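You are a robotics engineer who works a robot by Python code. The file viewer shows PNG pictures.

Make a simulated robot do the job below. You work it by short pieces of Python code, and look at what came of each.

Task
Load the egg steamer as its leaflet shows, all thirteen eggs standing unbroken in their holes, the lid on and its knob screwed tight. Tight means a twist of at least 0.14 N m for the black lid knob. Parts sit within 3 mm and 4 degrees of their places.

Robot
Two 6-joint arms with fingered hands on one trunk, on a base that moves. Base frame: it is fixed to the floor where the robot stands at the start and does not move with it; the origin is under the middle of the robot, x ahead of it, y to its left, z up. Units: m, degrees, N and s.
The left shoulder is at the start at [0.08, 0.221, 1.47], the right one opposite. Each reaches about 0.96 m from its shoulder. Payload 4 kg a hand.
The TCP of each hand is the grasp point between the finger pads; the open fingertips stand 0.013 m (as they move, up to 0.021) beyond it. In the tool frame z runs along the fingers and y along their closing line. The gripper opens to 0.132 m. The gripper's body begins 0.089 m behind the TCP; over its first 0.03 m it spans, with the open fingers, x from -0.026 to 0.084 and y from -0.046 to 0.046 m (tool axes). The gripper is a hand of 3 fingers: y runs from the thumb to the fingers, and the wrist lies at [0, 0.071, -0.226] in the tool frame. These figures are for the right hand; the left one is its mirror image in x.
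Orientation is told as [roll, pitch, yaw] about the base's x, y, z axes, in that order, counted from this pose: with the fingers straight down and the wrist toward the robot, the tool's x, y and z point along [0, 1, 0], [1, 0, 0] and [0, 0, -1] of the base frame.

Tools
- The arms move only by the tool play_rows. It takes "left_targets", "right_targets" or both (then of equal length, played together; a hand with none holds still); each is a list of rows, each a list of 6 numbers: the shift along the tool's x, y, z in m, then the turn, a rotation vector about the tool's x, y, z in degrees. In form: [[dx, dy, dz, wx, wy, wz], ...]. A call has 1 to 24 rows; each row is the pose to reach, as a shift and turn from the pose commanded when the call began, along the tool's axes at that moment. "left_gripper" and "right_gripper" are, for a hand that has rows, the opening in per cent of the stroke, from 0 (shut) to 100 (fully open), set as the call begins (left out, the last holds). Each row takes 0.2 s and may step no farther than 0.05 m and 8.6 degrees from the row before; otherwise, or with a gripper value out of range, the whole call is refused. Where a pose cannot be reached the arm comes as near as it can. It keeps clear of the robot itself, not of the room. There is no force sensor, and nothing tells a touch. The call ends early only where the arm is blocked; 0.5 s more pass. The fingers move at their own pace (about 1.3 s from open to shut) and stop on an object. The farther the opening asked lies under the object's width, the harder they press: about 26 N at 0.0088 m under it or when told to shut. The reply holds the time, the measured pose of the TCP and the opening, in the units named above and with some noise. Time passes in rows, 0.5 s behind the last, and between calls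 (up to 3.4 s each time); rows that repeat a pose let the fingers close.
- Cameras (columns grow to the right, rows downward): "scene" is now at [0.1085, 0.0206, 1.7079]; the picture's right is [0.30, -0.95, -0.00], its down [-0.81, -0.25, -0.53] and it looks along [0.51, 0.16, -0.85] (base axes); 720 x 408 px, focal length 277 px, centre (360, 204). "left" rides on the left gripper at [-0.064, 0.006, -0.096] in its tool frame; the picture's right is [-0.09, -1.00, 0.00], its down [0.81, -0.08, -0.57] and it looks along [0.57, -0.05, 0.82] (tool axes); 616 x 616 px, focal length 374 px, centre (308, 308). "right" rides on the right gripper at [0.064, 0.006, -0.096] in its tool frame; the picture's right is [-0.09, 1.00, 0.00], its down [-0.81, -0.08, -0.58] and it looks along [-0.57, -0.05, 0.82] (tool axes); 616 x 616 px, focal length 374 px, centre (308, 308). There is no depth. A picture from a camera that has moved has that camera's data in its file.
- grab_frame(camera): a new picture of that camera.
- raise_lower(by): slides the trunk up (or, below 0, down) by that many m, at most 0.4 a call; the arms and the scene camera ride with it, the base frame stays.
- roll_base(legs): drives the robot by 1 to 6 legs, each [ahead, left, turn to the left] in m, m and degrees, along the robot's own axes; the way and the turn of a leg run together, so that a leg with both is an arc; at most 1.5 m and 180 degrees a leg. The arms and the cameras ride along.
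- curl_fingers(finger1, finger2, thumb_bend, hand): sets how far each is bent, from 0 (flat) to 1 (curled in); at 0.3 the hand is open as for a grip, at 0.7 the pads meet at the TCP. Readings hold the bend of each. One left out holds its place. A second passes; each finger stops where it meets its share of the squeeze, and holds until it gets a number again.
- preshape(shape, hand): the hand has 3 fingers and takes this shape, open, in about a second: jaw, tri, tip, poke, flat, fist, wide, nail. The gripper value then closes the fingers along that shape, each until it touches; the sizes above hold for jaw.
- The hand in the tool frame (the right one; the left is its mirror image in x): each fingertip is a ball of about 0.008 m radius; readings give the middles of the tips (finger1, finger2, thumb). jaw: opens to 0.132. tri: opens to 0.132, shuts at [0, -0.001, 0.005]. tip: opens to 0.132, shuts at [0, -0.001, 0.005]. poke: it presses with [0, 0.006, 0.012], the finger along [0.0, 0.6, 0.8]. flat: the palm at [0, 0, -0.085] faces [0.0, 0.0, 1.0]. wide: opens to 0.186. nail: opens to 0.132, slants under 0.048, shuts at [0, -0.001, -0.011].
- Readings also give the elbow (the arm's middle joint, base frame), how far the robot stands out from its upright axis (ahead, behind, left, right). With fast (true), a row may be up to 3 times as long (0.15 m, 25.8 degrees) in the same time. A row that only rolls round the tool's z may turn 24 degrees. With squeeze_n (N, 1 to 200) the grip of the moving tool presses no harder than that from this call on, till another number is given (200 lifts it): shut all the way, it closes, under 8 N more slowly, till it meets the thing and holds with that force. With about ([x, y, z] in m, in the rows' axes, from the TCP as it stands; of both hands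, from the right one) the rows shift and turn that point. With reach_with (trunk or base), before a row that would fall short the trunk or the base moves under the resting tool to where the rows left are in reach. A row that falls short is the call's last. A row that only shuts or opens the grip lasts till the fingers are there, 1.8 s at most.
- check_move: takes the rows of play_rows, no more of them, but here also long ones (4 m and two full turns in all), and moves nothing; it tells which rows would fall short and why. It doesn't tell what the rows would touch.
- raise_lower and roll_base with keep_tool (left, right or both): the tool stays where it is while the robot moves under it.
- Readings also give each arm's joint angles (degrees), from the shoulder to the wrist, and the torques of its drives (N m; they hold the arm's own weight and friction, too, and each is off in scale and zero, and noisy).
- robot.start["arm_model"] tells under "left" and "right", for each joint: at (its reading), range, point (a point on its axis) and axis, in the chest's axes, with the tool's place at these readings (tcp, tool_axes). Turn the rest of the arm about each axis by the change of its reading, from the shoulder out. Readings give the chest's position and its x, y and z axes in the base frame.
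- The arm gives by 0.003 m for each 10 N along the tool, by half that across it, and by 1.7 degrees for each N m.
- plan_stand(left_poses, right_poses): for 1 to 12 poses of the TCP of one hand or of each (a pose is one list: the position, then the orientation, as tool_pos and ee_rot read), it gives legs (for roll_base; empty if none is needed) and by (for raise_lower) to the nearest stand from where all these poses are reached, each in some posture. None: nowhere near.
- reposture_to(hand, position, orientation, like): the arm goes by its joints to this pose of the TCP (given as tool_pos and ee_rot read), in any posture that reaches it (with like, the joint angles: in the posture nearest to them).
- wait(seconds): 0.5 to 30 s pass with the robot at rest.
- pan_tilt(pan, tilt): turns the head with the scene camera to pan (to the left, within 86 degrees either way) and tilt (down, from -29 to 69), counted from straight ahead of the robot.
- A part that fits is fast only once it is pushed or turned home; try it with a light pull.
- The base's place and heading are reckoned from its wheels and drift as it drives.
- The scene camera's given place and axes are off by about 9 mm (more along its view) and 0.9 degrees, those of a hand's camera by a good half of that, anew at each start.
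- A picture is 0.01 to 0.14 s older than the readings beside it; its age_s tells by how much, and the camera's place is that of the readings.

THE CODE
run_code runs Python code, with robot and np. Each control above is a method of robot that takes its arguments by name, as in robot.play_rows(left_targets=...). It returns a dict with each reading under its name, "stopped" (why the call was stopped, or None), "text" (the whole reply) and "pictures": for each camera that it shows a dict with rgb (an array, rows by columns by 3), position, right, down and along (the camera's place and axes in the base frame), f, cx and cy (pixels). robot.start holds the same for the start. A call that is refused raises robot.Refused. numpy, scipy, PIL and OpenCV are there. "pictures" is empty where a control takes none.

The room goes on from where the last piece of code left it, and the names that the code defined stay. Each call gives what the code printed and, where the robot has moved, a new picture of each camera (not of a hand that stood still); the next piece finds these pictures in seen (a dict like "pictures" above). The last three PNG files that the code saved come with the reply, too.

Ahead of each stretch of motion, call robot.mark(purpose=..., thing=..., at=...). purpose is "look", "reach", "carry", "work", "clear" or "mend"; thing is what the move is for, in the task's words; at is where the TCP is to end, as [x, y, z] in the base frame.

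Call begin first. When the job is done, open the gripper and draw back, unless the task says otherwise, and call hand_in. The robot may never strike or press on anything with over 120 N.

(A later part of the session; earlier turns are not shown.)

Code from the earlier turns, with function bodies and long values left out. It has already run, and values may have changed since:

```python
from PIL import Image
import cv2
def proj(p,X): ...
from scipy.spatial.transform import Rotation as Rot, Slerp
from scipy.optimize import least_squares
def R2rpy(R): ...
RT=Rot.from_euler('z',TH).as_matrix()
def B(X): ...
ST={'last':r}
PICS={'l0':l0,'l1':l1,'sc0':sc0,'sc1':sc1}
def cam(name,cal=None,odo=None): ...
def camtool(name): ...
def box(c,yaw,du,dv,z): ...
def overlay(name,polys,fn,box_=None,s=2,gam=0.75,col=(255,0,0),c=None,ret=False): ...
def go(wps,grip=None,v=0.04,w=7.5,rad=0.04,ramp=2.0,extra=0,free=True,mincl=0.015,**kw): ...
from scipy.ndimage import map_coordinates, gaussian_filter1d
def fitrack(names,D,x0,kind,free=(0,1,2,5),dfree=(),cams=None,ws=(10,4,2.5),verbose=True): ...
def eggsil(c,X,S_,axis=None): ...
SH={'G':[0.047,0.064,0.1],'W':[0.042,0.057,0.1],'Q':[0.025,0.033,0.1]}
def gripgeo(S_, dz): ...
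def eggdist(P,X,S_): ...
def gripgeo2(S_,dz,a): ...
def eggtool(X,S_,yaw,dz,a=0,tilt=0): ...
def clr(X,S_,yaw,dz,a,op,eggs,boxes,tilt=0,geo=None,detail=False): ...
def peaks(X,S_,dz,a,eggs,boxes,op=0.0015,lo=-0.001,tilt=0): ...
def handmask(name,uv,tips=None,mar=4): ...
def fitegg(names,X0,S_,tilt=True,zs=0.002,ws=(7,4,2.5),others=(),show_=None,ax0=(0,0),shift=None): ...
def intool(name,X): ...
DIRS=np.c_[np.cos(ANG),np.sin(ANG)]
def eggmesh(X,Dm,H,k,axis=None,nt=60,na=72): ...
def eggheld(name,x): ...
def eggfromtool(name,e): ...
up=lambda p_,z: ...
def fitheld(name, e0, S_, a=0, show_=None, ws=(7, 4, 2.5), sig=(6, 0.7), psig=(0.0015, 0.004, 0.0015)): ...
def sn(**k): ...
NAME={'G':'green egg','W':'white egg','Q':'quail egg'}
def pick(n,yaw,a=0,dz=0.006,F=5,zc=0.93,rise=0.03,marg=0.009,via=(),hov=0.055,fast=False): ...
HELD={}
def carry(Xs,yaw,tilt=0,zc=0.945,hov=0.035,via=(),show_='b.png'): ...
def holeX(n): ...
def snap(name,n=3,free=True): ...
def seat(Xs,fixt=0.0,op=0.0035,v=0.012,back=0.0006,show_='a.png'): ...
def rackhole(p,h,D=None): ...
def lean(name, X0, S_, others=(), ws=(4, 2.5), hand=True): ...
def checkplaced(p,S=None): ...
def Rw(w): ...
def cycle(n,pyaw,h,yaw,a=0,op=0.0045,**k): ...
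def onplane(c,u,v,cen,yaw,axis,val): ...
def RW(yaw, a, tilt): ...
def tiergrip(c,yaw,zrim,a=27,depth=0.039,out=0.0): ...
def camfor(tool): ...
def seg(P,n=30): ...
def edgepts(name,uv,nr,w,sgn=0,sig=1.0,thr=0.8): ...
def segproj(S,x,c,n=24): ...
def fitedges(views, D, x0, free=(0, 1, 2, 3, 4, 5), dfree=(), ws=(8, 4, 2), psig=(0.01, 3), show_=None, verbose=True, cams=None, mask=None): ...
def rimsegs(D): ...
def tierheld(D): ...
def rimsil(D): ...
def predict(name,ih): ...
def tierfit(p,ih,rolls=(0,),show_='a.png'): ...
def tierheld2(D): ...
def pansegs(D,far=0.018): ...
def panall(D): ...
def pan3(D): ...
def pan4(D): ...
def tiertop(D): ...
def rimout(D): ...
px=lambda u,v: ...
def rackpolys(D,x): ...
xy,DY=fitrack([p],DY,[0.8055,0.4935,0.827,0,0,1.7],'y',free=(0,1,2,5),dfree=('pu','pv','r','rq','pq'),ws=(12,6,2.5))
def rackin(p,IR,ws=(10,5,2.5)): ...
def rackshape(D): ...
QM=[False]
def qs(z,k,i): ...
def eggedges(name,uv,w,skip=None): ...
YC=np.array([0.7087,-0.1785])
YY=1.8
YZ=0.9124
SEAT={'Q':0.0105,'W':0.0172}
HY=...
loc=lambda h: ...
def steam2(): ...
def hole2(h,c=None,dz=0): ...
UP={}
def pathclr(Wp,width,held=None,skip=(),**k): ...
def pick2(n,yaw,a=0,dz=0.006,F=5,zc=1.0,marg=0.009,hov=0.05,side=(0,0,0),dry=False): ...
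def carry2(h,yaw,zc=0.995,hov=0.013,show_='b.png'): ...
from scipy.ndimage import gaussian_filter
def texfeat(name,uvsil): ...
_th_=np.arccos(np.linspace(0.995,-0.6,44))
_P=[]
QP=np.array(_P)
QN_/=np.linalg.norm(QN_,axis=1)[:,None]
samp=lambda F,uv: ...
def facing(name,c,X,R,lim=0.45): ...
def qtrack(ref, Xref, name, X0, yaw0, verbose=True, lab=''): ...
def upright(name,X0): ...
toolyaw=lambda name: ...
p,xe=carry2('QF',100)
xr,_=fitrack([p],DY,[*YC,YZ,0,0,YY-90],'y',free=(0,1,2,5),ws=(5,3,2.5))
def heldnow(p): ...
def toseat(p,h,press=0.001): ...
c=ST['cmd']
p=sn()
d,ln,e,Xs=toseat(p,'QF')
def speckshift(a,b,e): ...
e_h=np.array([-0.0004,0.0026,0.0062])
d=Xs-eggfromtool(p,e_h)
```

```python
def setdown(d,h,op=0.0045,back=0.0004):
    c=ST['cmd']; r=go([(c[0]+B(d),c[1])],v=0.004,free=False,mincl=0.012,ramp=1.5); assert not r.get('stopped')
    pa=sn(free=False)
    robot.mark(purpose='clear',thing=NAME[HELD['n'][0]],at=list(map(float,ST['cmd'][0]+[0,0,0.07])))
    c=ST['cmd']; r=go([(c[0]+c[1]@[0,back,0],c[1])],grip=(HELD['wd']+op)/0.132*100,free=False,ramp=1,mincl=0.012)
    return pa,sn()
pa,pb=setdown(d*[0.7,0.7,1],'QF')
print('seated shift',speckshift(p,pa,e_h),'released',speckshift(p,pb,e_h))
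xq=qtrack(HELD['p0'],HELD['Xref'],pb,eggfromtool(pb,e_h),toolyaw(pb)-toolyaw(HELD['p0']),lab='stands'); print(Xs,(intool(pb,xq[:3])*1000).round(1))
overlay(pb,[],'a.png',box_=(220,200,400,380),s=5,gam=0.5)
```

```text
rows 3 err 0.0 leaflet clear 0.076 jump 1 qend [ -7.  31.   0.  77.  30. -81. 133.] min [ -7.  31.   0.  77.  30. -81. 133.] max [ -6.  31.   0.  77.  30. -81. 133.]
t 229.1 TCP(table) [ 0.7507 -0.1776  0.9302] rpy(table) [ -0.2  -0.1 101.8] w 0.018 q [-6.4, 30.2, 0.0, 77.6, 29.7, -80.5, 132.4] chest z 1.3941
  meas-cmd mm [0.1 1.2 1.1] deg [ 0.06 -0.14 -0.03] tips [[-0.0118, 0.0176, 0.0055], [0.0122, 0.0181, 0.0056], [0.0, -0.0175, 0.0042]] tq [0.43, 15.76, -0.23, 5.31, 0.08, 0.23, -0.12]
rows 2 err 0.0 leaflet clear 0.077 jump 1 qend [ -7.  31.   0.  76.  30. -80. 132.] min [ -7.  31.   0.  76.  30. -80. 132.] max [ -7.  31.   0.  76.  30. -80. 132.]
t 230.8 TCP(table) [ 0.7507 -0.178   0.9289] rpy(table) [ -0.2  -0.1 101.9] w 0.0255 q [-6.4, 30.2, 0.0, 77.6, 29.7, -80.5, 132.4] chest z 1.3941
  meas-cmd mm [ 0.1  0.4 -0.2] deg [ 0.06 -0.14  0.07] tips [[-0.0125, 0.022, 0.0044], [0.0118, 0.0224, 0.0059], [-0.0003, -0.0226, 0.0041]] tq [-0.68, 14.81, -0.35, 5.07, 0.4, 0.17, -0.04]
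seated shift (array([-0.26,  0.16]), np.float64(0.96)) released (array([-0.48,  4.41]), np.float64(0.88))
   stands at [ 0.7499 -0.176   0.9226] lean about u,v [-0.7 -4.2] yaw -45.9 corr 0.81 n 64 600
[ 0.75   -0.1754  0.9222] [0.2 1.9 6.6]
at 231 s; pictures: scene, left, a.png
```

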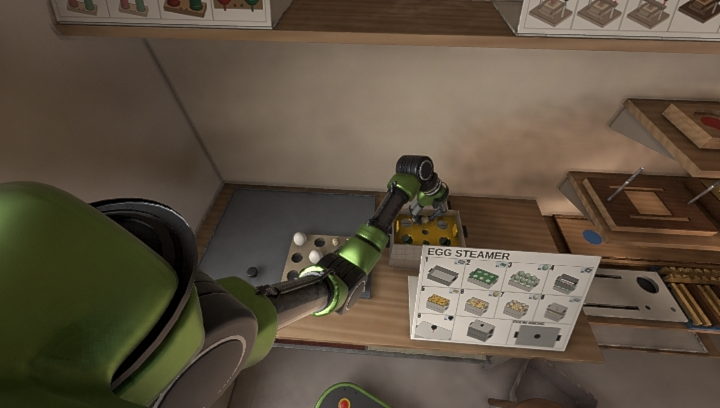

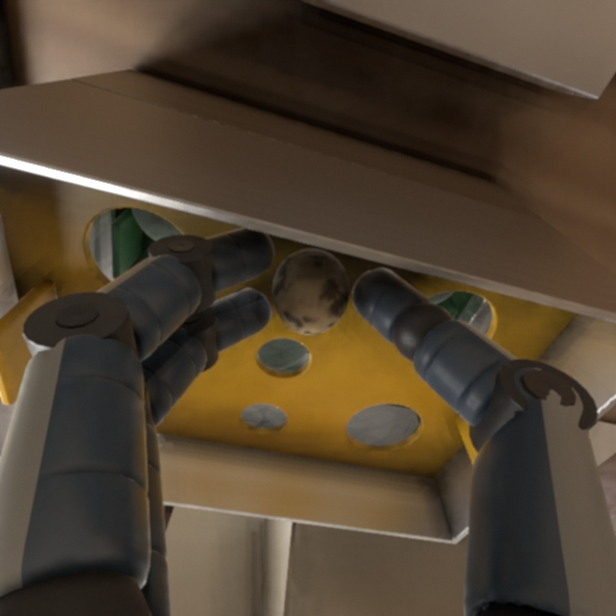

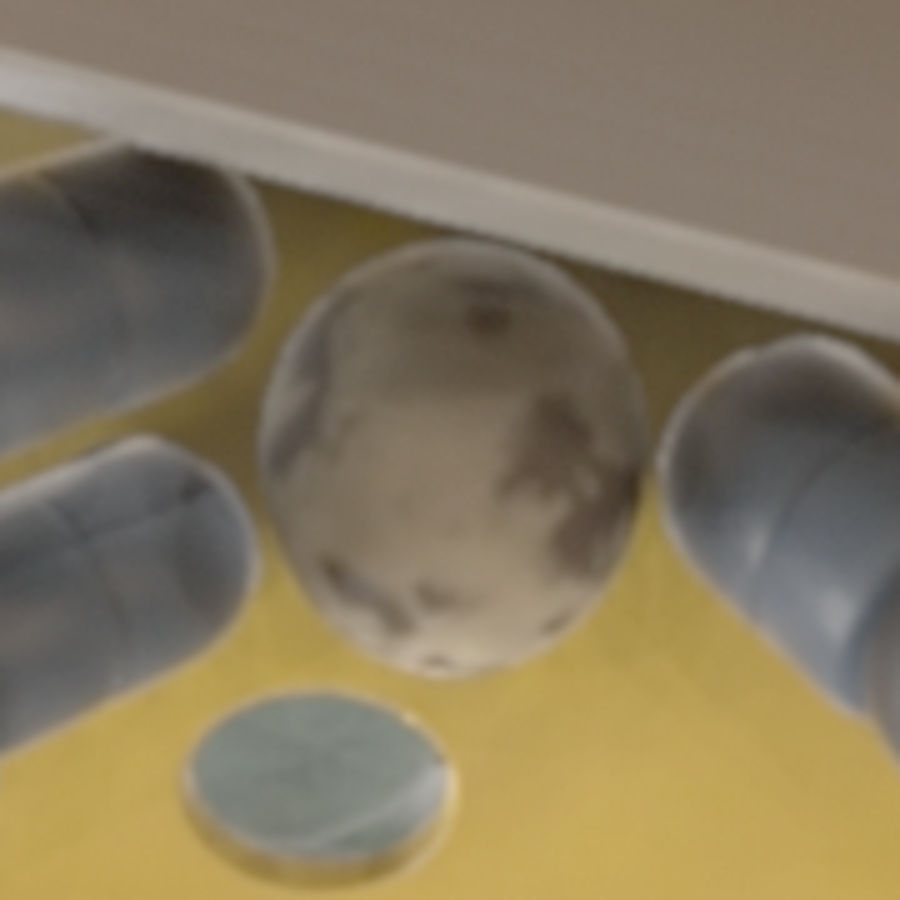

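```python
for n_ in (HELD['p'],p,pa,pb):
    xr,_=fitrack([n_],DY,[*YC,YZ,0,0,YY-90],'y',free=(0,1,2),ws=(5,3,2.5),verbose=False); Xh=box(xr[:2],YY,*HY['QF'],xr[2]+SEAT['Q']); print(n_,xr[:3].round(4),'seat in tool',(intool(n_,Xh)*1000).round(1))
y0=toolyaw(pb)-toolyaw(HELD['p0'])
X53=upright('l53',HELD['X']); X52=upright('l52',HELD['X']); X47=upright('l47',HELD['X'])
for ref,Xr in (('l53',X53),('l52',X52),('l47',X47),(HELD['p0'],HELD['Xref'])):
    qtrack(ref,Xr,HELD['p0'],HELD['Xref'],0,lab=ref+' before'); qtrack(ref,Xr,pb,xq[:3],y0+2,lab=ref+' after')
ims=[(255*(PICS[n_]['rgb'][235:345,255:365]/255.)**0.5).astype(np.uint8) for n_ in (HELD['p0'],HELD['p'],pa,pb)]
Image.fromarray(np.hstack(ims)).resize((1760,440),Image.BICUBIC).save('a.png')
```

```text
l86 [ 0.709  -0.1771  0.9135] seat in tool [-1.8  3.8 19.1]
l87 [ 0.7088 -0.1767  0.9129] seat in tool [0.  2.3 8.7]
l88 [ 0.7082 -0.1765  0.9131] seat in tool [0.1 2.6 6.4]
l89 [ 0.7089 -0.177   0.9129] seat in tool [-0.   2.2  5.9]
  egg [0.6932 0.025  0.8342] tilt [-0.  0.] sd [0.  0.  0.1] [0. 0.] n 93 mad 0.16
  egg [0.6935 0.0244 0.8345] tilt [-0.  0.] sd [0.  0.  0.2] [0. 0.] n 91 mad 0.13
  egg [0.6927 0.0249 0.8353] tilt [-0. -0.] sd [0.1 0.3 0.4] [0. 0.] n 78 mad 0.25
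   l53 before at [0.6937 0.0251 0.8349] lean about u,v [-0.3  1. ] yaw -0.4 corr 0.9 n 70 378
   l53 after at [ 0.75   -0.176   0.9228] lean about u,v [-0.7 -3.4] yaw -46.2 corr 0.86 n 64 358
   l52 before at [0.6938 0.0252 0.8351] lean about u,v [-0.6  1.2] yaw -0.7 corr 0.91 n 69 369
   l52 after at [ 0.7501 -0.176   0.9229] lean about u,v [-0.7 -2.9] yaw -46.4 corr 0.86 n 67 356
   l47 before at [0.6938 0.0252 0.835 ] lean about u,v [0.7 1.8] yaw -1.0 corr 0.84 n 68 488
   l47 after at [ 0.75   -0.176   0.9228] lean about u,v [ 0.3 -3.7] yaw -46.7 corr 0.73 n 66 473
   l84 before at [0.6938 0.0252 0.835 ] lean about u,v [0.1 0.1] yaw 0.0 corr 1.0 n 66 617
   l84 after at [ 0.7499 -0.176   0.9226] lean about u,v [-0.6 -4.2] yaw -45.9 corr 0.81 n 64 599
at 231 s; pictures: a.png
```

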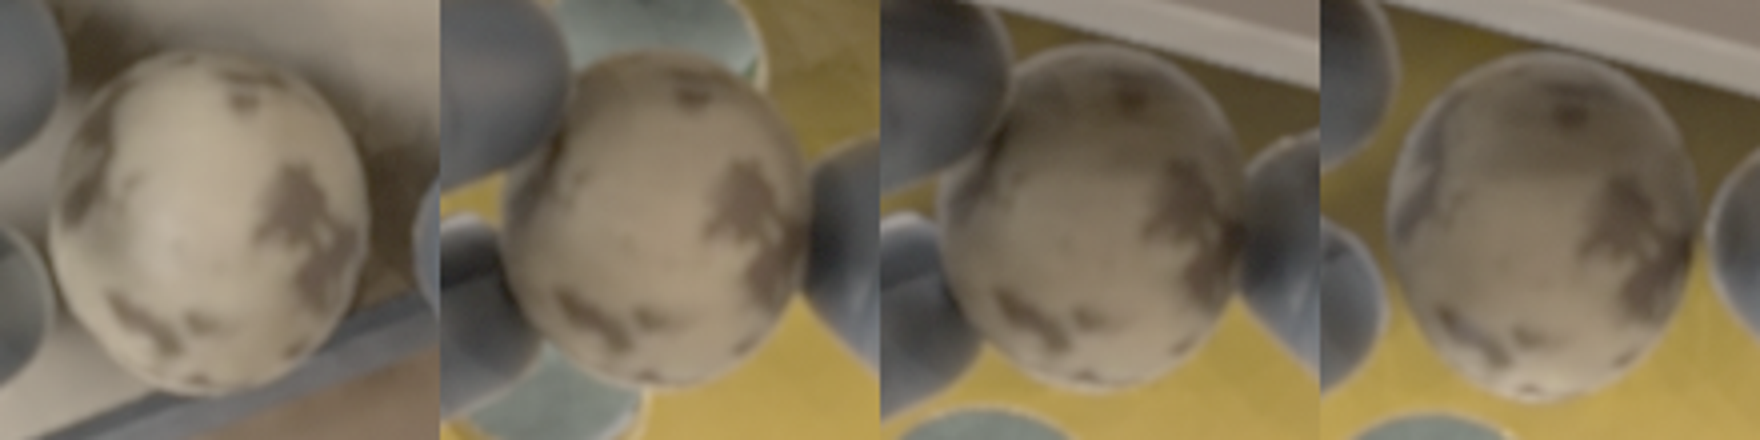

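```python
def seatintool(p,h):
    xr,_=fitrack([p],DY,[*YC,YZ,0,0,YY-90],'y',free=(0,1,2),ws=(5,3,2.5),verbose=False); return intool(p,box(xr[:2],YY,*HY[h],xr[2]+SEAT[h[0]]))
def qlean(p,X0,yaw0,refs):
    o=[qtrack(ref,Xr,p,X0,yaw0,verbose=False) for ref,Xr in refs]; print('  lean',[a[3:5].round(1).tolist() for a in o],'in tool',(intool(p,np.mean(o,0)[:3])*1000).round(1)); return np.mean(o,0)
REFS=[('l53',X53),('l52',X52),(HELD['p0'],HELD['Xref'])]
robot.mark(purpose='mend',thing='quail egg',at=list(map(float,ST['cmd'][0])))
c=ST['cmd']; r=go([(c[0]+c[1]@[0.0005,-0.0003,-0.0003],c[1])],grip=0,extra=2,free=False,squeeze_n=3,ramp=1)
pc=sn(free=False); s0=seatintool(pc,'QF'); print('seat in tool',(s0*1000).round(1),'speckles',speckshift(pb,pc,e_h)); xq2=qlean(pc,xq[:3],y0+2,REFS)
```

```text
rows 4 err 0.0 leaflet clear 0.076 jump 1 qend [ -7.  31.   0.  76.  30. -80. 133.] min [ -7.  31.   0.  76.  30. -80. 132.] max [ -7.  31.   0.  76.  30. -80. 133.]
t 232.1 TCP(table) [ 0.7503 -0.1791  0.929 ] rpy(table) [ -0.3  -0.2 101.9] w 0.0179 q [-6.5, 30.1, 0.0, 77.7, 29.6, -80.5, 132.5] chest z 1.394
  meas-cmd mm [ 0.1 -0.2 -0.4] deg [ 0.17 -0.22  0.07] tips [[-0.0122, 0.0155, 0.0055], [0.0116, 0.0183, 0.0053], [-0.0008, -0.0171, 0.0034]] tq [-1.39, 15.36, -0.42, 5.7, 0.29, -0.08, 0.1]
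seat in tool [-0.5  3.1  5.8] speckles (array([-4.34, -1.89]), np.float64(0.85))
  lean [[-1.4, -2.3], [-1.2, -1.8], [-1.5, -2.7]] in tool [-0.7  3.   5.5]
at 232 s; pictures: scene, left
```

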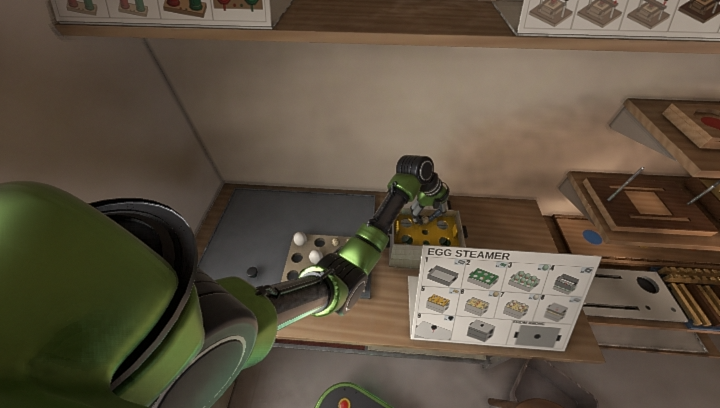

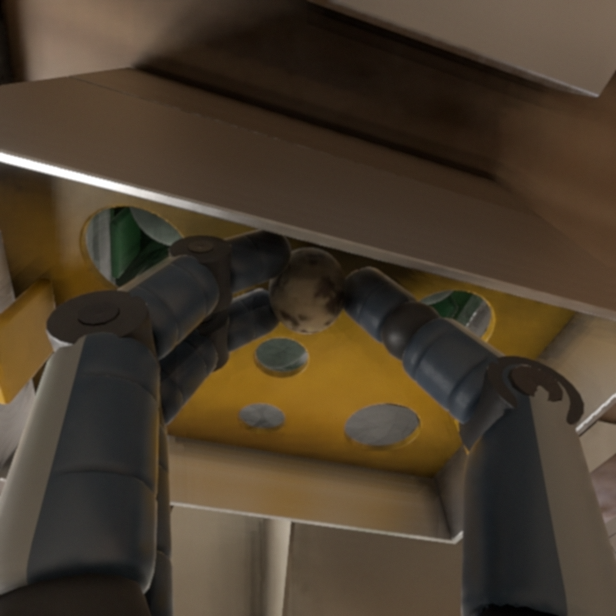

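```python
c=ST['cmd']; piv=c[0]+c[1]@(s0+[0,0,0.0035]); dR=Rot.from_rotvec(RT@np.radians([1.3,2.5,0])).as_matrix()
r=go([(piv+dR@(c[0]-piv),dR@c[1])],w=1.0,free=False,ramp=1,mincl=0.012)
pd=sn(free=False); s1=seatintool(pd,'QF'); print('seat in tool',(s1*1000).round(1),'speckles',speckshift(pc,pd,e_h)); xq3=qlean(pd,xq2[:3],y0+2,REFS)
```

```text
rows 4 err 0.0 leaflet clear 0.076 jump 2 qend [ -7.  33.   0.  73.  30. -82. 133.] min [ -7.  31.   0.  73.  30. -82. 133.] max [ -7.  33.   0.  76.  30. -81. 133.]
t 233.3 TCP(table) [ 0.7503 -0.1795  0.9293] rpy(table) [  1.9  -1.7 102. ] w 0.0181 q [-6.4, 32.1, 0.0, 74.8, 29.8, -82.0, 133.4] chest z 1.3941
  meas-cmd mm [-0.3 -0.4 -0. ] deg [-0.11 -0.26  0.2 ] tips [[-0.0114, 0.0168, 0.0051], [0.0116, 0.0183, 0.0053], [-0.0008, -0.0171, 0.0034]] tq [-0.28, 15.94, -0.29, 4.83, 0.18, 0.01, -0.01]
seat in tool [0.5 3.4 6.5] speckles (array([-1.75,  0.61]), np.float64(0.96))
  lean [[0.4, -1.1], [0.5, -0.5], [-0.1, -2.0]] in tool [-1.3  3.7  4.8]
at 233 s; pictures: scene
```

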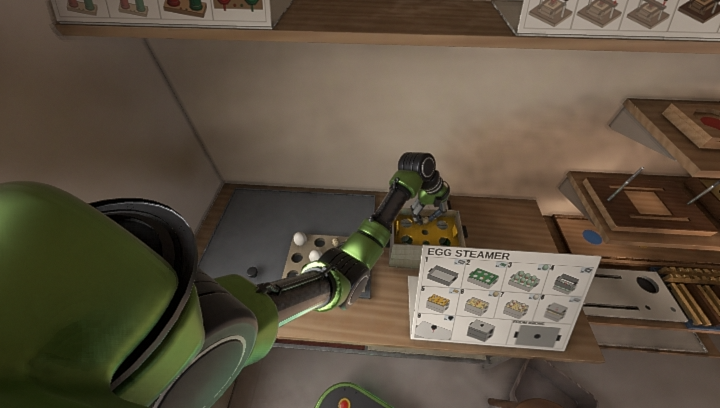

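```python
pa,pb2=setdown(np.array([-0.0002,0,-0.0005]),'QF',back=0.0008)
print('speckles',speckshift(pd,pa,e_h),speckshift(pd,pb2,e_h),'seat',(seatintool(pa,'QF')*1000).round(1),(seatintool(pb2,'QF')*1000).round(1)); xq4=qlean(pb2,xq2[:3],y0+2,REFS)
overlay(pb2,[],'a.png',box_=(220,200,400,380),s=5,gam=0.5)
```

```text
rows 2 err 0.0 leaflet clear 0.077 jump 2 qend [ -7.  33.   0.  73.  30. -82. 133.] min [ -7.  33.   0.  73.  30. -82. 133.] max [ -7.  33.   0.  73.  30. -82. 133.]
t 233.9 TCP(table) [ 0.7503 -0.1795  0.9293] rpy(table) [  2.1  -1.8 102. ] w 0.0181 q [-6.4, 32.1, 0.0, 74.7, 29.8, -82.0, 133.4] chest z 1.3941
  meas-cmd mm [-0.1 -0.4  0.5] deg [-0.05 -0.04  0.21] tips [[-0.0114, 0.0168, 0.0051], [0.0116, 0.0183, 0.0053], [-0.0008, -0.0171, 0.0034]] tq [-0.72, 14.82, -0.16, 5.14, 0.11, 0.11, -0.07]
rows 2 err 0.0 leaflet clear 0.077 jump 1 qend [ -7.  33.   0.  73.  30. -82. 133.] min [ -7.  33.   0.  73.  30. -82. 133.] max [ -7.  33.   0.  73.  30. -82. 133.]
t 235.6 TCP(table) [ 0.7498 -0.1785  0.9295] rpy(table) [  2.1  -1.8 102. ] w 0.0262 q [-6.3, 31.9, 0.0, 75.0, 29.6, -82.2, 133.4] chest z 1.3941
  meas-cmd mm [-0.4 -0.2  0.7] deg [-0.05 -0.04  0.21] tips [[-0.0118, 0.0217, 0.0065], [0.0118, 0.0224, 0.0057], [-0.0001, -0.0227, 0.0041]] tq [-1.56, 15.49, -0.52, 4.88, 0.37, 0.04, 0.02]
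speckles (array([ 0., -0.]), np.float64(1.0)) (array([ 5.57, -0.44]), np.float64(0.9)) seat [0.6 3.4 6.5] [-0.3  2.   6. ]
  lean [[-0.5, 0.1], [-0.5, 0.5], [-0.5, -1.0]] in tool [-0.6  1.8  6.1]
at 236 s; pictures: scene, left, a.png
```

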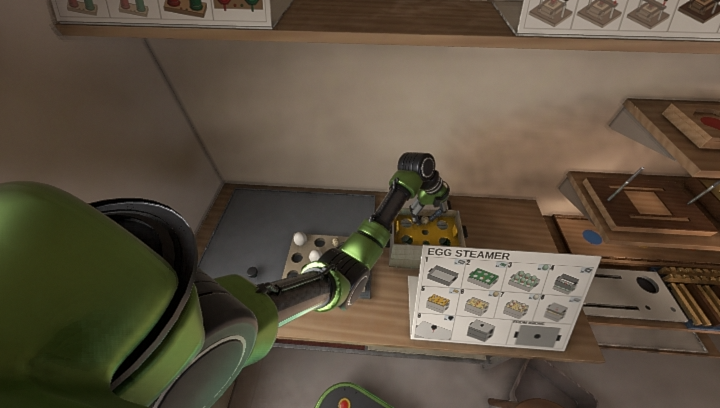

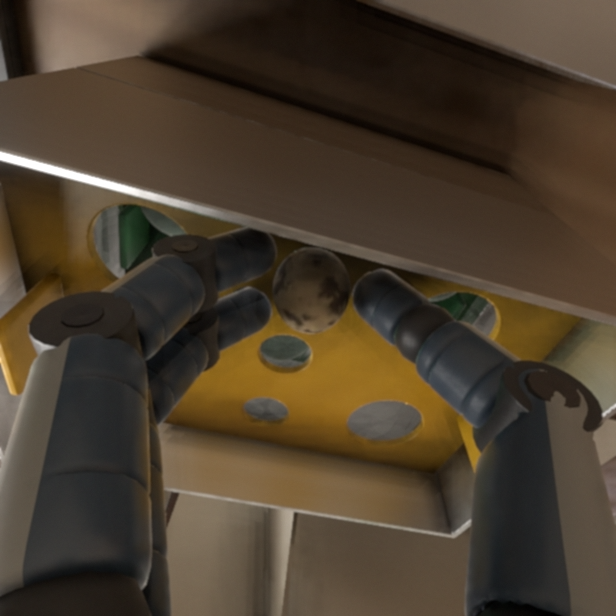

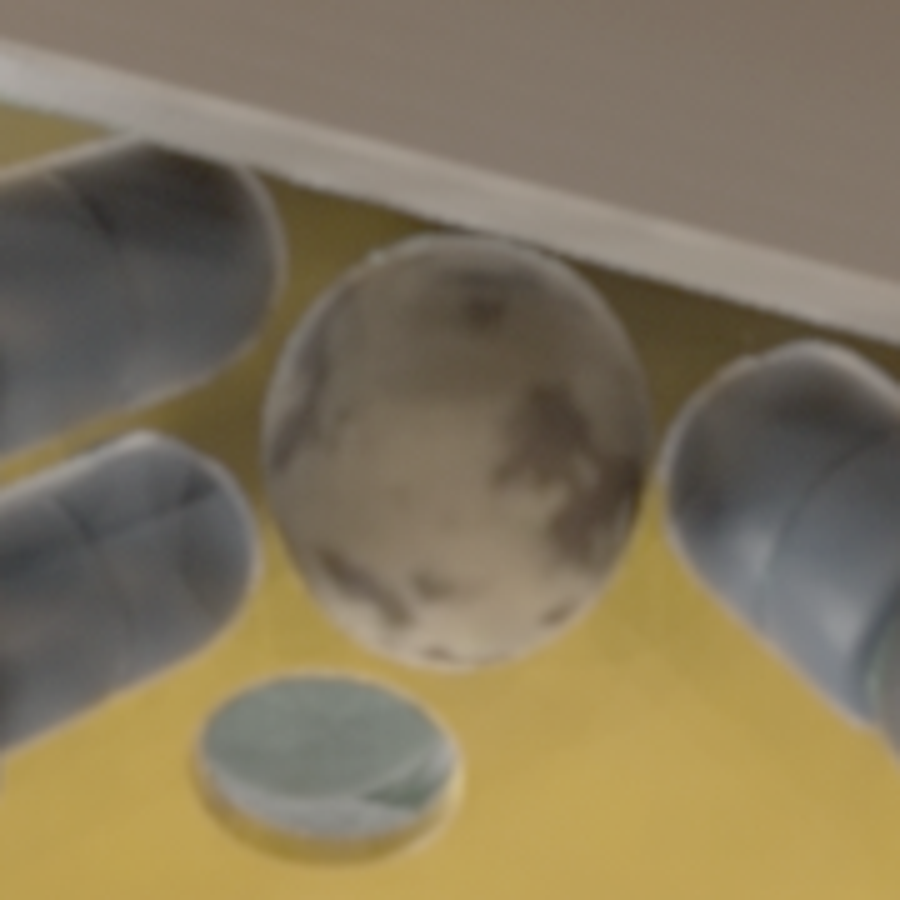

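```python
UP['QF']=xq4[:3].copy(); UP['QF'][2]=YZ+SEAT['Q']; QYAW={'QF':xq4[5]}; HELD['h']='QF'
def qfetch(n,pyaw,h,yaw):
    pick2(n,pyaw,dz=0.002,F=3)
    HELD['Xref']=upright(HELD['p0'],eggfromtool(HELD['p0'],HELD['x0'][:3])); HELD['refs']=REFS[:2]+[(HELD['p0'],HELD['Xref'])]
    qlean(HELD['p1'],eggfromtool(HELD['p1'],HELD['e']),0,HELD['refs'])
    p,xe=carry2(h,yaw,hov=0.014); HELD['y0']=toolyaw(p)-toolyaw(HELD['p0'])
    x=qlean(p,eggfromtool(p,HELD['e']),HELD['y0'],HELD['refs']); print('speckles',speckshift(HELD['p1'],p,HELD['e']))
    d,ln,e,Xs=toseat(p,h,press=0.0015); HELD.update(eh=e,ln=x[3:5]); overlay(p,[],'a.png',box_=(220,200,400,380),s=5,gam=0.5)
    for k in UP: print(k); qlean(p,UP[k],QYAW[k],REFS[:2])
    return d
d=qfetch('Q2',150,'QM',100)
```

```text
path clear mm {'steamer': 10.5}
rows 12 err 0.0 leaflet clear 0.079 jump 8 qend [ 14.   4.   0. 108.  14. -75. 159.] min [ -7.   4.   0.  74.  14. -92. 134.] max [ 14.  34.   0. 114.  30. -75. 161.]
t 238.9 TCP(table) [0.6931 0.069  0.8905] rpy(table) [  0.2  -0.1 149.9] w 0.028 q [14.3, 3.6, 0.0, 108.8, 14.9, -75.1, 158.6] chest z 1.3932
  meas-cmd mm [-0.1  1.6 -0.5] deg [-0.12  0.19 -0.1 ] tips [[-0.0116, 0.0209, 0.0049], [0.0121, 0.022, 0.0052], [-0.0001, -0.0227, 0.0041]] tq [-0.63, 10.28, -0.37, 6.39, 0.27, 0.49, -0.05]
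  egg [0.6925 0.0679 0.8337] tilt [-0.  0.] sd [0.1 0.1 0.3] [0. 0.] n 85 mad 0.37
rows 5 err 0.0 leaflet clear 0.193 jump 3 qend [ 13.   3.   0. 102.  15. -68. 157.] min [ 13.   3.   0. 102.  14. -75. 157.] max [ 14.   4.   0. 108.  15. -68. 159.]
t 240.4 TCP(table) [0.6933 0.0652 0.8412] rpy(table) [ -0.2   0.  149.9] w 0.0329 q [13.7, 2.1, 0.0, 102.1, 15.1, -66.7, 156.8] chest z 1.3932
  meas-cmd mm [-1.  -0.3 -0.5] deg [ 0.17 -0.1  -0.1 ] tips [[-0.0123, 0.0237, 0.0047], [0.0118, 0.0238, 0.0052], [0.0, -0.0247, 0.0037]] tq [-0.73, 9.03, -0.57, 6.87, 0.22, 0.51, -0.02]
  egg in tool mm [-2.2  3.4  6. ] tilt [-1.8  0.1] n 78 mad 0.14
rows 4 err 0.0 leaflet clear 0.196 jump 1 qend [ 14.   3.   0. 102.  15. -68. 157.] min [ 14.   3.   0. 102.  15. -68. 157.] max [ 14.   3.   0. 102.  15. -68. 157.]
t 241.7 TCP(table) [0.6945 0.0666 0.8409] rpy(table) [ -0.2   0.  149.9] w 0.0201 q [14.0, 2.1, 0.0, 102.2, 15.3, -66.8, 156.5] chest z 1.3932
  meas-cmd mm [ 0.5 -0.7 -0.7] deg [ 0.13 -0.08 -0.07] tips [[-0.012, 0.018, 0.005], [0.0119, 0.0161, 0.0046], [0.0001, -0.0178, 0.0037]] tq [-0.34, 9.15, -0.42, 7.04, 0.21, 0.5, -0.1]
  egg in tool mm [-0.7  2.3  6.6] tilt [0.1 0.1] n 43 mad 0.14
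  width 0.0201 expected 0.0185
  egg [0.6919 0.0691 0.8353] tilt [0. 0.] sd [0.  0.1 0.1] [0. 0.] n 75 mad 0.2
  lean [[-2.8, 1.3], [-2.8, 1.7], [-2.1, 0.6]] in tool [-1.3  2.5  5.5]
  path clear mm {'steamer': 28.6, 'Q1': 5.3, 'QF': 16.9}
rows 14 err 0.0 leaflet clear 0.068 jump 6 qend [ -9.  26.   0.  87.  28. -84. 137.] min [ -9.   3.   0.  87.  14. -92. 137.] max [ 14.  27.   0. 116.  28. -69. 161.]
t 245.3 TCP(table) [ 0.7086 -0.1817  0.9424] rpy(table) [  0.1  -0.2 101.9] w 0.0201 q [-8.8, 25.4, 0.0, 87.6, 28.4, -84.1, 137.1] chest z 1.3938
  meas-cmd mm [ 0.1 -0.8 -1.1] deg [0.18 0.14 0.1 ] tips [[-0.012, 0.018, 0.005], [0.0119, 0.0161, 0.0046], [0.0001, -0.0178, 0.0037]] tq [-0.23, 16.93, -0.44, 6.77, 0.46, 0.33, -0.02]
  egg in tool mm [-0.1  1.8  8.1] tilt [-2.1 -0.1] n 47 mad 0.19
  tilt since pick [-0.3 -0.2] width 0.0201
  lean [[-0.8, 2.4], [-0.6, 2.7], [-0.9, 1.5]] in tool [-1.1  2.2  6.2]
speckles (array([ 0.31, -0.27]), np.float64(0.92))
   held at [ 0.709  -0.1788  0.9366] lean about u,v [-0.9  1.5] yaw -50.7 corr 0.91 n 40 487
  rack [ 0.7068 -0.1771  0.9135] egg in tool [-0.4  2.1  7.3] to seat mm [ -1.5   2.  -13.4]
QF
  lean [[-0.8, -6.1], [-0.9, -3.6]] in tool [-41.   -2.9  19.1]
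at 245 s; pictures: scene, left, b.png, a.png
```

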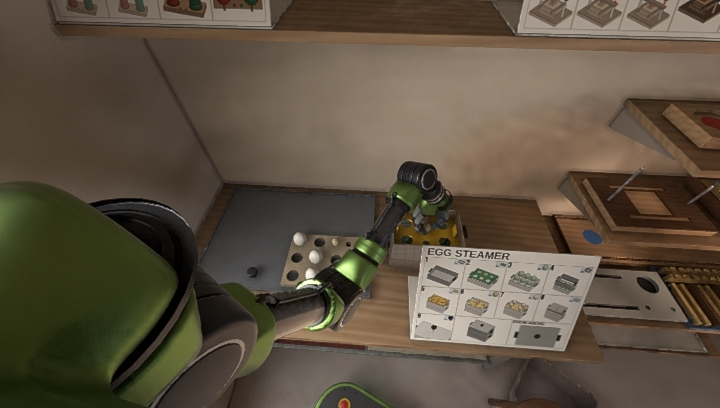

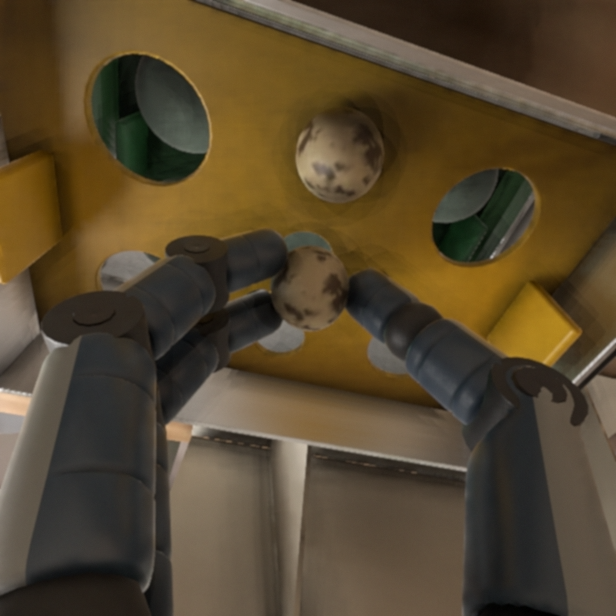

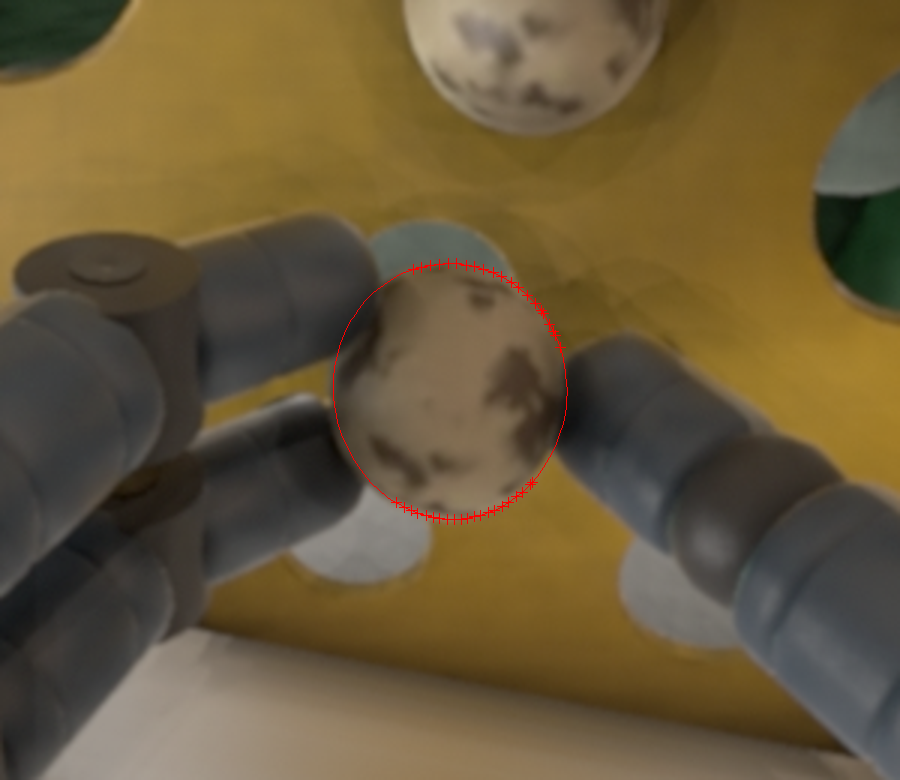

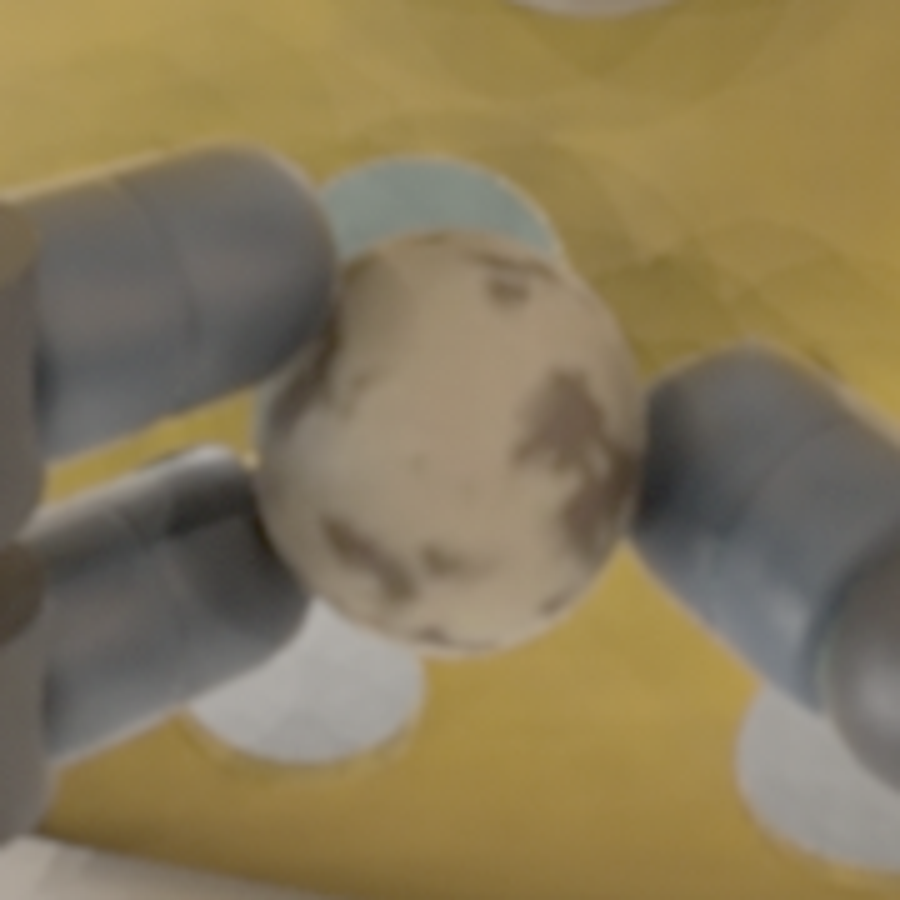

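```python
p=HELD['p']; print(p)
xr,_=fitrack([p],DY,[*YC,YZ,0,0,YY-90],'y',free=(0,1,2,5),ws=(5,3,2.5)); Xh=box(xr[:2],YY,*HY['QF'],xr[2]+SEAT['Q']); print(Xh)
Xu=upright(p,Xh)
R2=[('l53',X53),('l52',X52),('l48',upright('l48',np.array([0.6903,0.1123,0.8342]))),('l84',upright('l84',np.array([0.6916,0.0683,0.8342]))),('l85',upright('l85',np.array([0.6916,0.0683,0.8342])))]
for ref,Xr in R2: xx=qtrack(ref,Xr,p,Xu,QYAW['QF'],lab=ref)
def rend(name,X,Rm_,fn=None,R0_=0.0135):
    # view of the egg's top half from straight above, in the egg's own frame
    g=np.linspace(R0_,-R0_,260); U,V=np.meshgrid(g,g,indexing='ij'); rr=np.hypot(U,V); th=np.linspace(0,1.66,200); pr=SH['Q'][0]/2*np.sin(th)*(1-SH['Q'][2]*np.cos(th))
    Z=np.interp(rr,pr,SH['Q'][1]/2*np.cos(th)); uv=proj(cam(name),np.stack([U,V,Z],-1)@Rm_.T+X).astype(np.float32)-0.5
    im=cv2.remap(PICS[name]['rgb'],uv[...,0],uv[...,1],cv2.INTER_CUBIC).astype(float); im=(255*np.clip(im/np.percentile(im,99),0,1)**0.8).astype(np.uint8); im[rr>0.013]=0; im[130,:]=(255,0,0); im[:,130]=(255,0,0); return im
Rz_=lambda a: Rot.from_euler('z',a,degrees=True).as_matrix()
Image.fromarray(np.hstack([rend(r_,X_,np.eye(3)) for r_,X_ in R2]+[rend(p,Xu,Rz_(QYAW['QF']))])).save('a.png')
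P=eggmesh(Xu,*SH['Q']); k=(proj(cam(p),P)@DIRS.T).argmax(0); overlay(p,[P[np.r_[k,k[0]]]],'b.png',box_=(270,85,410,225),s=6,gam=0.6)
```

```text
l97
rack [  0.7068  -0.177    0.9135   0.       0.     -88.3588] {} n 90 mad 0.75
[ 0.748  -0.1757  0.924 ]
  egg [ 0.748  -0.1757  0.9235] tilt [-0.  0.] sd [0.  0.  0.1] [0. 0.] n 90 mad 0.21
  egg [0.6903 0.1126 0.8344] tilt [0. 0.] sd [0.  0.1 0.2] [0. 0.] n 85 mad 0.34
  egg [0.6922 0.0688 0.8339] tilt [-0.  0.] sd [0.  0.  0.1] [0. 0.] n 89 mad 0.27
  egg [0.6914 0.0696 0.8342] tilt [-0.  0.] sd [0.  0.  0.1] [0. 0.] n 95 mad 0.26
   l53 at [ 0.748  -0.1757  0.9236] lean about u,v [-1.3 -0.4] yaw -43.3 corr 0.91 n 89 470
   l52 at [ 0.748  -0.1757  0.9236] lean about u,v [-1.2 -0.2] yaw -43.3 corr 0.91 n 89 465
   l48 at [ 0.748  -0.1757  0.9236] lean about u,v [-0.7  0.3] yaw -44.1 corr 0.77 n 89 390
   l84 at [ 0.748  -0.1757  0.9236] lean about u,v [-1.7 -0.4] yaw -43.2 corr 0.9 n 89 415
   l85 at [ 0.748  -0.1757  0.9236] lean about u,v [-1.7 -0.5] yaw -43.2 corr 0.9 n 89 417
at 245 s; pictures: a.png, b.png
```

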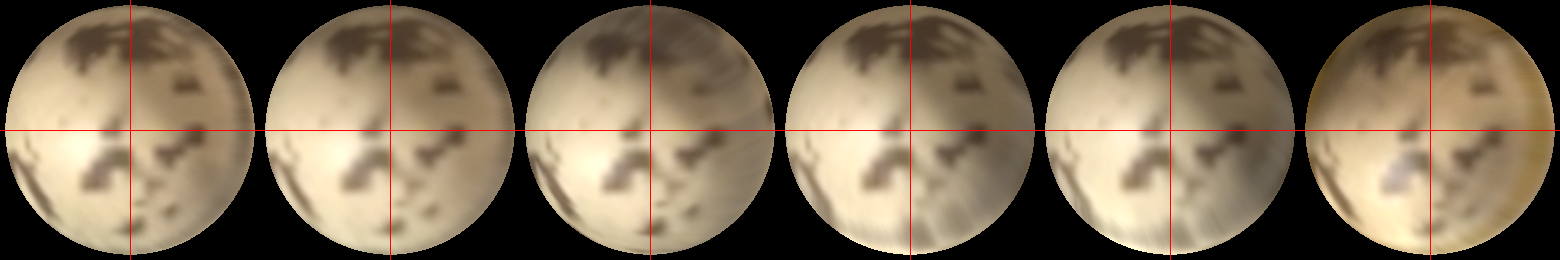

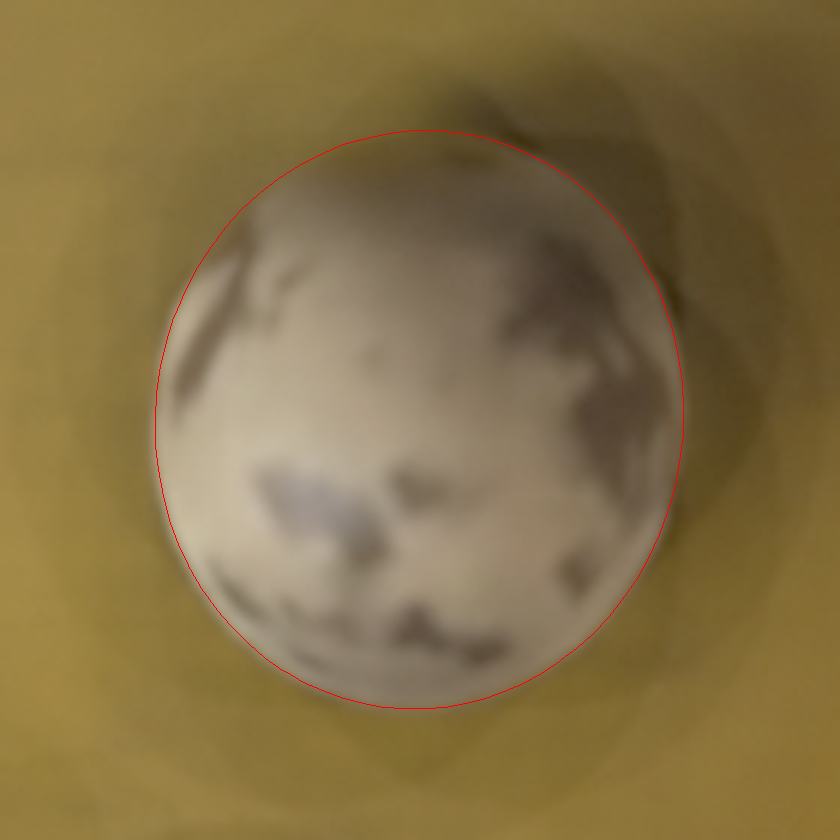

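```python
UP['QF']=Xu.copy(); QYAW['QF']=-43.3
e_h=np.array([-0.0010,0.0022,0.0064]); Xs=box(xr[:2],YY,*HY['QM'],xr[2]+SEAT['Q']-0.0018); d=Xs-eggfromtool(p,e_h); print((d*1000).round(1))
c=ST['cmd']; piv=c[0]+c[1]@e_h; dR=Rot.from_rotvec(RT@np.radians([0.6,-1.0,0])).as_matrix(); p0=piv+dR@(c[0]-piv); R=dR@c[1]
r=go([(p0+B([d[0],d[1],-0.004]),R),(p0+B(d)+[0,0,0.0045],R)],v=0.006,rad=0.003,free=False)
p1=sn(); s_=seatintool(p1,'QM'); print('seat in tool',(s_*1000).round(1),'egg',e_h*1000,speckshift(p,p1,e_h))
```

```text
[ -2.    1.8 -14.2]
rows 4 err 0.0 leaflet clear 0.062 jump 1 qend [ -9.  25.   0.  87.  27. -83. 137.] min [ -9.  25.   0.  87.  27. -84. 137.] max [ -9.  26.   0.  88.  28. -83. 137.]
t 246.4 TCP(table) [ 0.7064 -0.1795  0.9325] rpy(table) [ -1.2  -0.6 101.7] w 0.0201 q [-9.2, 24.1, 0.0, 88.0, 27.3, -82.9, 136.2] chest z 1.3938
  meas-cmd mm [-0.  -0.2 -1. ] deg [ 0.19 -0.09 -0.13] tips [[-0.012, 0.018, 0.005], [0.0119, 0.0161, 0.0046], [0.0001, -0.0178, 0.0037]] tq [-0.87, 15.46, -0.48, 6.55, 0.32, 0.46, -0.06]
seat in tool [-1.4  1.1  9. ] egg [-1.   2.2  6.4] (array([0.02, 0.04]), np.float64(0.99))
at 246 s; pictures: scene, left
```

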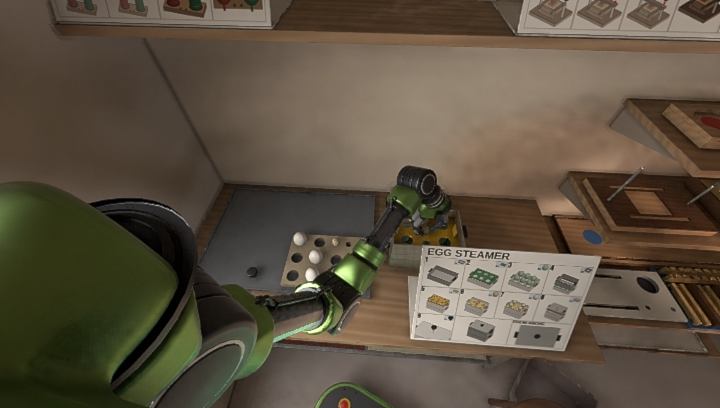

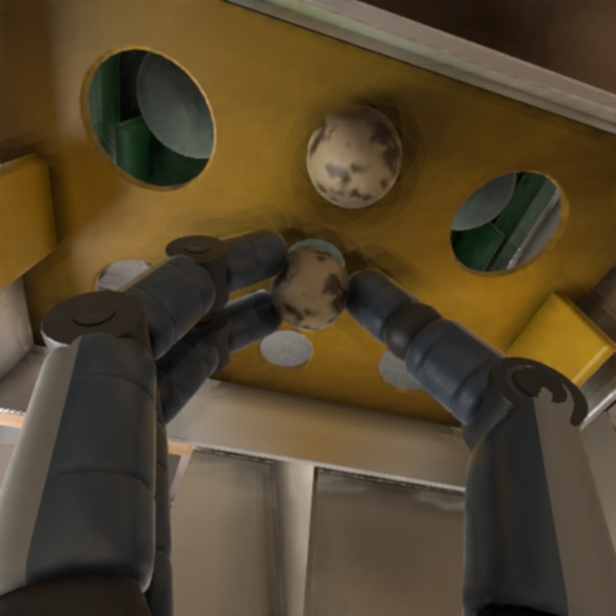

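```python
dt=(s_-e_h)*[0.6,0.75,1]+[0,0,0.0017]; c=ST['cmd']
r=go([(c[0]+c[1]@(dt*[1,1,0.3]),c[1]),(c[0]+c[1]@dt,c[1])],v=0.003,rad=0.0005,free=False,ramp=1.2)
pa=sn(free=False); print('seat in tool',(seatintool(pa,'QM')*1000).round(1),speckshift(p1,pa,e_h)); xa=qlean(pa,eggfromtool(pa,e_h),HELD['y0'],HELD['refs'])
```

```text
rows 3 err 0.0 leaflet clear 0.06 jump 1 qend [ -9.  25.   0.  87.  27. -82. 136.] min [ -9.  25.   0.  87.  27. -83. 136.] max [ -9.  25.   0.  87.  27. -82. 136.]
t 247.3 TCP(table) [ 0.7074 -0.1797  0.93  ] rpy(table) [ -1.2  -0.5 101.7] w 0.0201 q [-9.3, 24.1, 0.0, 87.6, 27.3, -82.3, 136.0] chest z 1.3939
  meas-cmd mm [0.5 0.3 0.7] deg [ 0.09 -0.11 -0.13] tips [[-0.012, 0.018, 0.005], [0.0119, 0.0161, 0.0046], [0.0001, -0.0178, 0.0037]] tq [-0.2, 14.18, -0.5, 5.32, 0.38, 0.26, -0.08]
seat in tool [-1.6  2.6  6. ] (array([-0.4 , -0.16]), np.float64(0.99))
  lean [[2.6, 0.4], [2.9, 0.7], [2.3, -2.1]] in tool [-4.1  3.3  2.7]
at 247 s; pictures: scene
```

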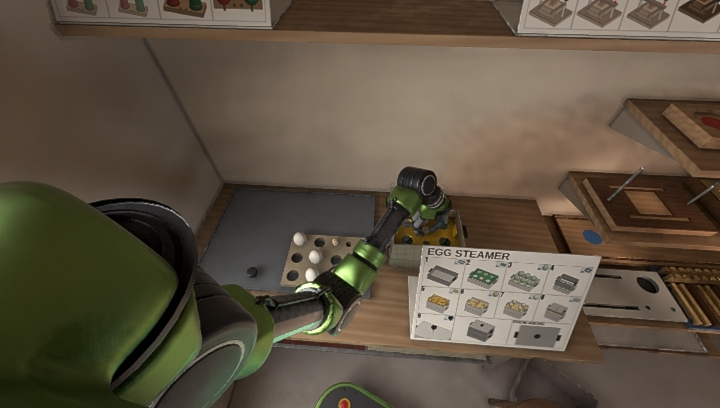

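```python
def letgo(op=0.0045,back=0.0,upz=0.0006):
    robot.mark(purpose='clear',thing=NAME[HELD['n'][0]],at=list(map(float,ST['cmd'][0]+[0,0,0.07])))
    c=ST['cmd']; r=go([(c[0]+c[1]@[0,back,0]+[0,0,upz],c[1])],grip=(HELD['wd']+op)/0.132*100,free=False,ramp=1,mincl=0.012); return sn()
pb=letgo(upz=0.0); s_=seatintool(pb,'QM'); print('seat in tool',(s_*1000).round(1),speckshift(pa,pb,e_h)); xb=qlean(pb,eggfromtool(pb,s_),HELD['y0'],HELD['refs'])
overlay(pb,[],'a.png',box_=(220,200,400,380),s=5,gam=0.5)
```

```text
rows 2 err 0.0 leaflet clear 0.061 jump 1 qend [ -9.  25.   0.  87.  27. -82. 136.] min [ -9.  25.   0.  87.  27. -82. 136.] max [ -9.  25.   0.  87.  27. -82. 136.]
t 249.0 TCP(table) [ 0.7063 -0.1792  0.928 ] rpy(table) [ -1.2  -0.3 101.8] w 0.0281 q [-9.2, 24.0, 0.0, 87.5, 27.4, -82.3, 135.9] chest z 1.3938
  meas-cmd mm [-0.5  0.9 -1.3] deg [-0.1  -0.15 -0.03] tips [[-0.0121, 0.021, 0.0046], [0.0119, 0.0199, 0.0045], [0.0001, -0.0218, 0.0031]] tq [-0.88, 14.21, -0.54, 5.52, 0.35, 0.28, -0.05]
seat in tool [-1.5  2.   5.8] (array([ 1.77, -3.94]), np.float64(0.97))
  lean [[-0.1, 2.3], [-0.1, 2.5], [-0.5, 1.4]] in tool [-2.6  2.3  5.9]
at 249 s; pictures: scene, left, a.png
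```

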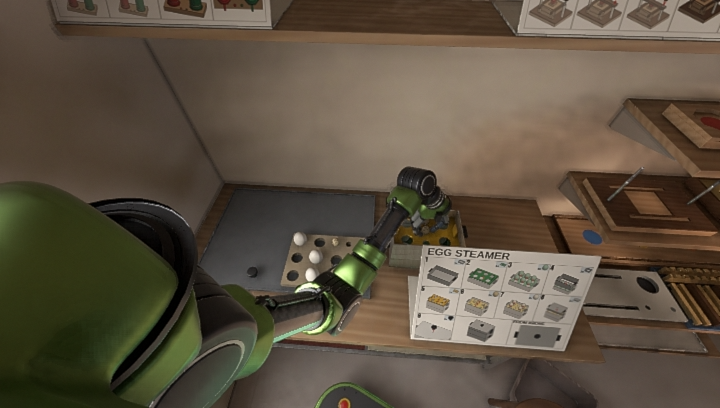

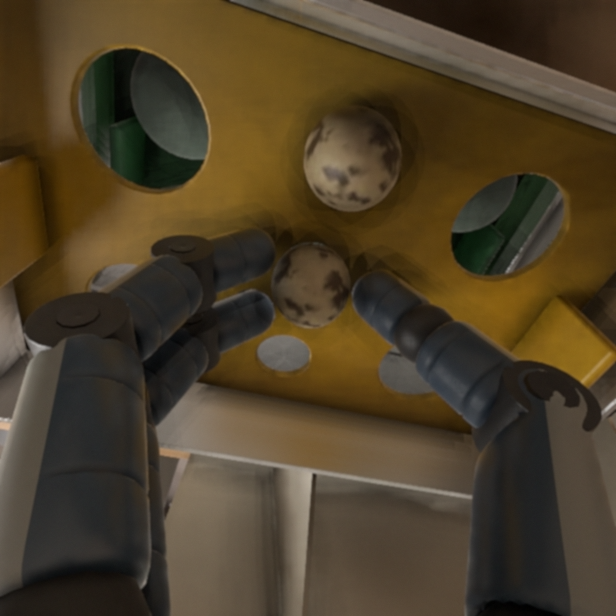

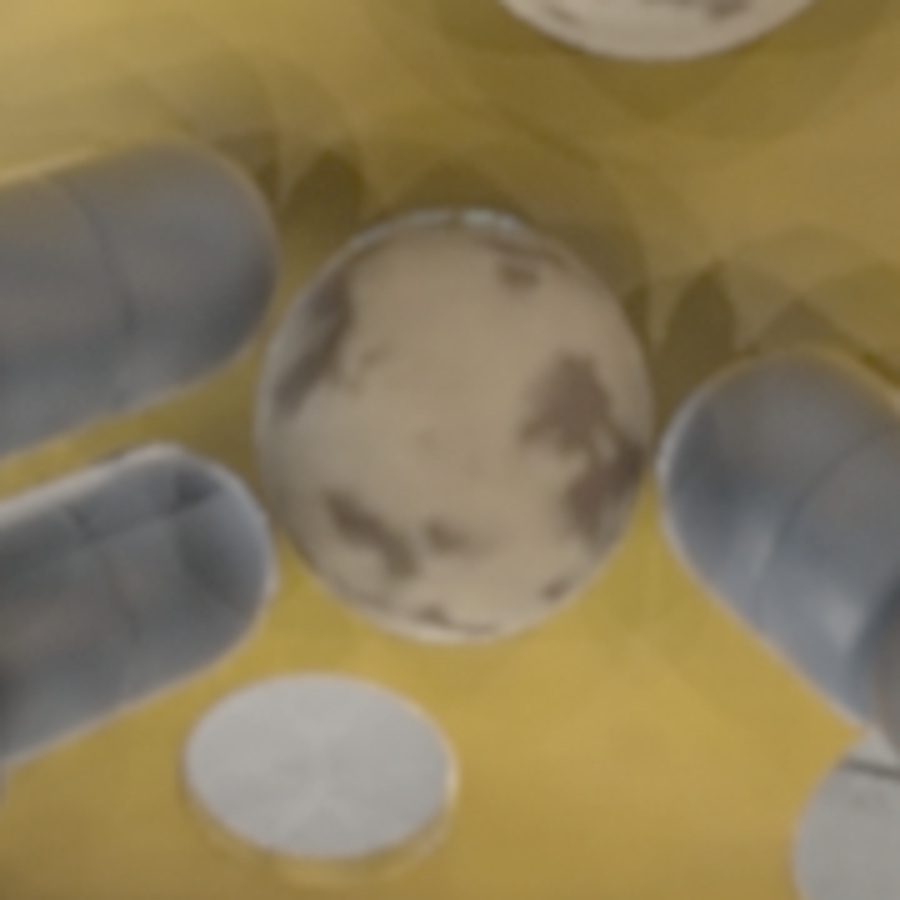

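```python
_eq=eggedges; ARC=[None]
def eggedges(name,uv,w,skip=None):
    h,g=_eq(name,uv,w)
    if ARC[0]==name: g=g&(DIRS[:,1]>-0.62)
    return h,g
ARC[0]=pb; xb=qlean(pb,eggfromtool(pb,s_),HELD['y0'],HELD['refs']+[('l47',X47)])
ARC[0]=pb2; qlean(pb2,xq4[:3],y0+2,REFS); ARC[0]=None
```

```text
lean [[-1.0, 3.2], [-0.8, 3.3], [-1.2, 2.1], [0.1, 2.4]] in tool [-2.1  2.2  6.4]
  lean [[-1.0, 0.7], [-1.1, 1.2], [-0.9, -0.3]] in tool [-0.2  1.7  6.5]
at 249 s; pictures: none, as the robot has not moved
```

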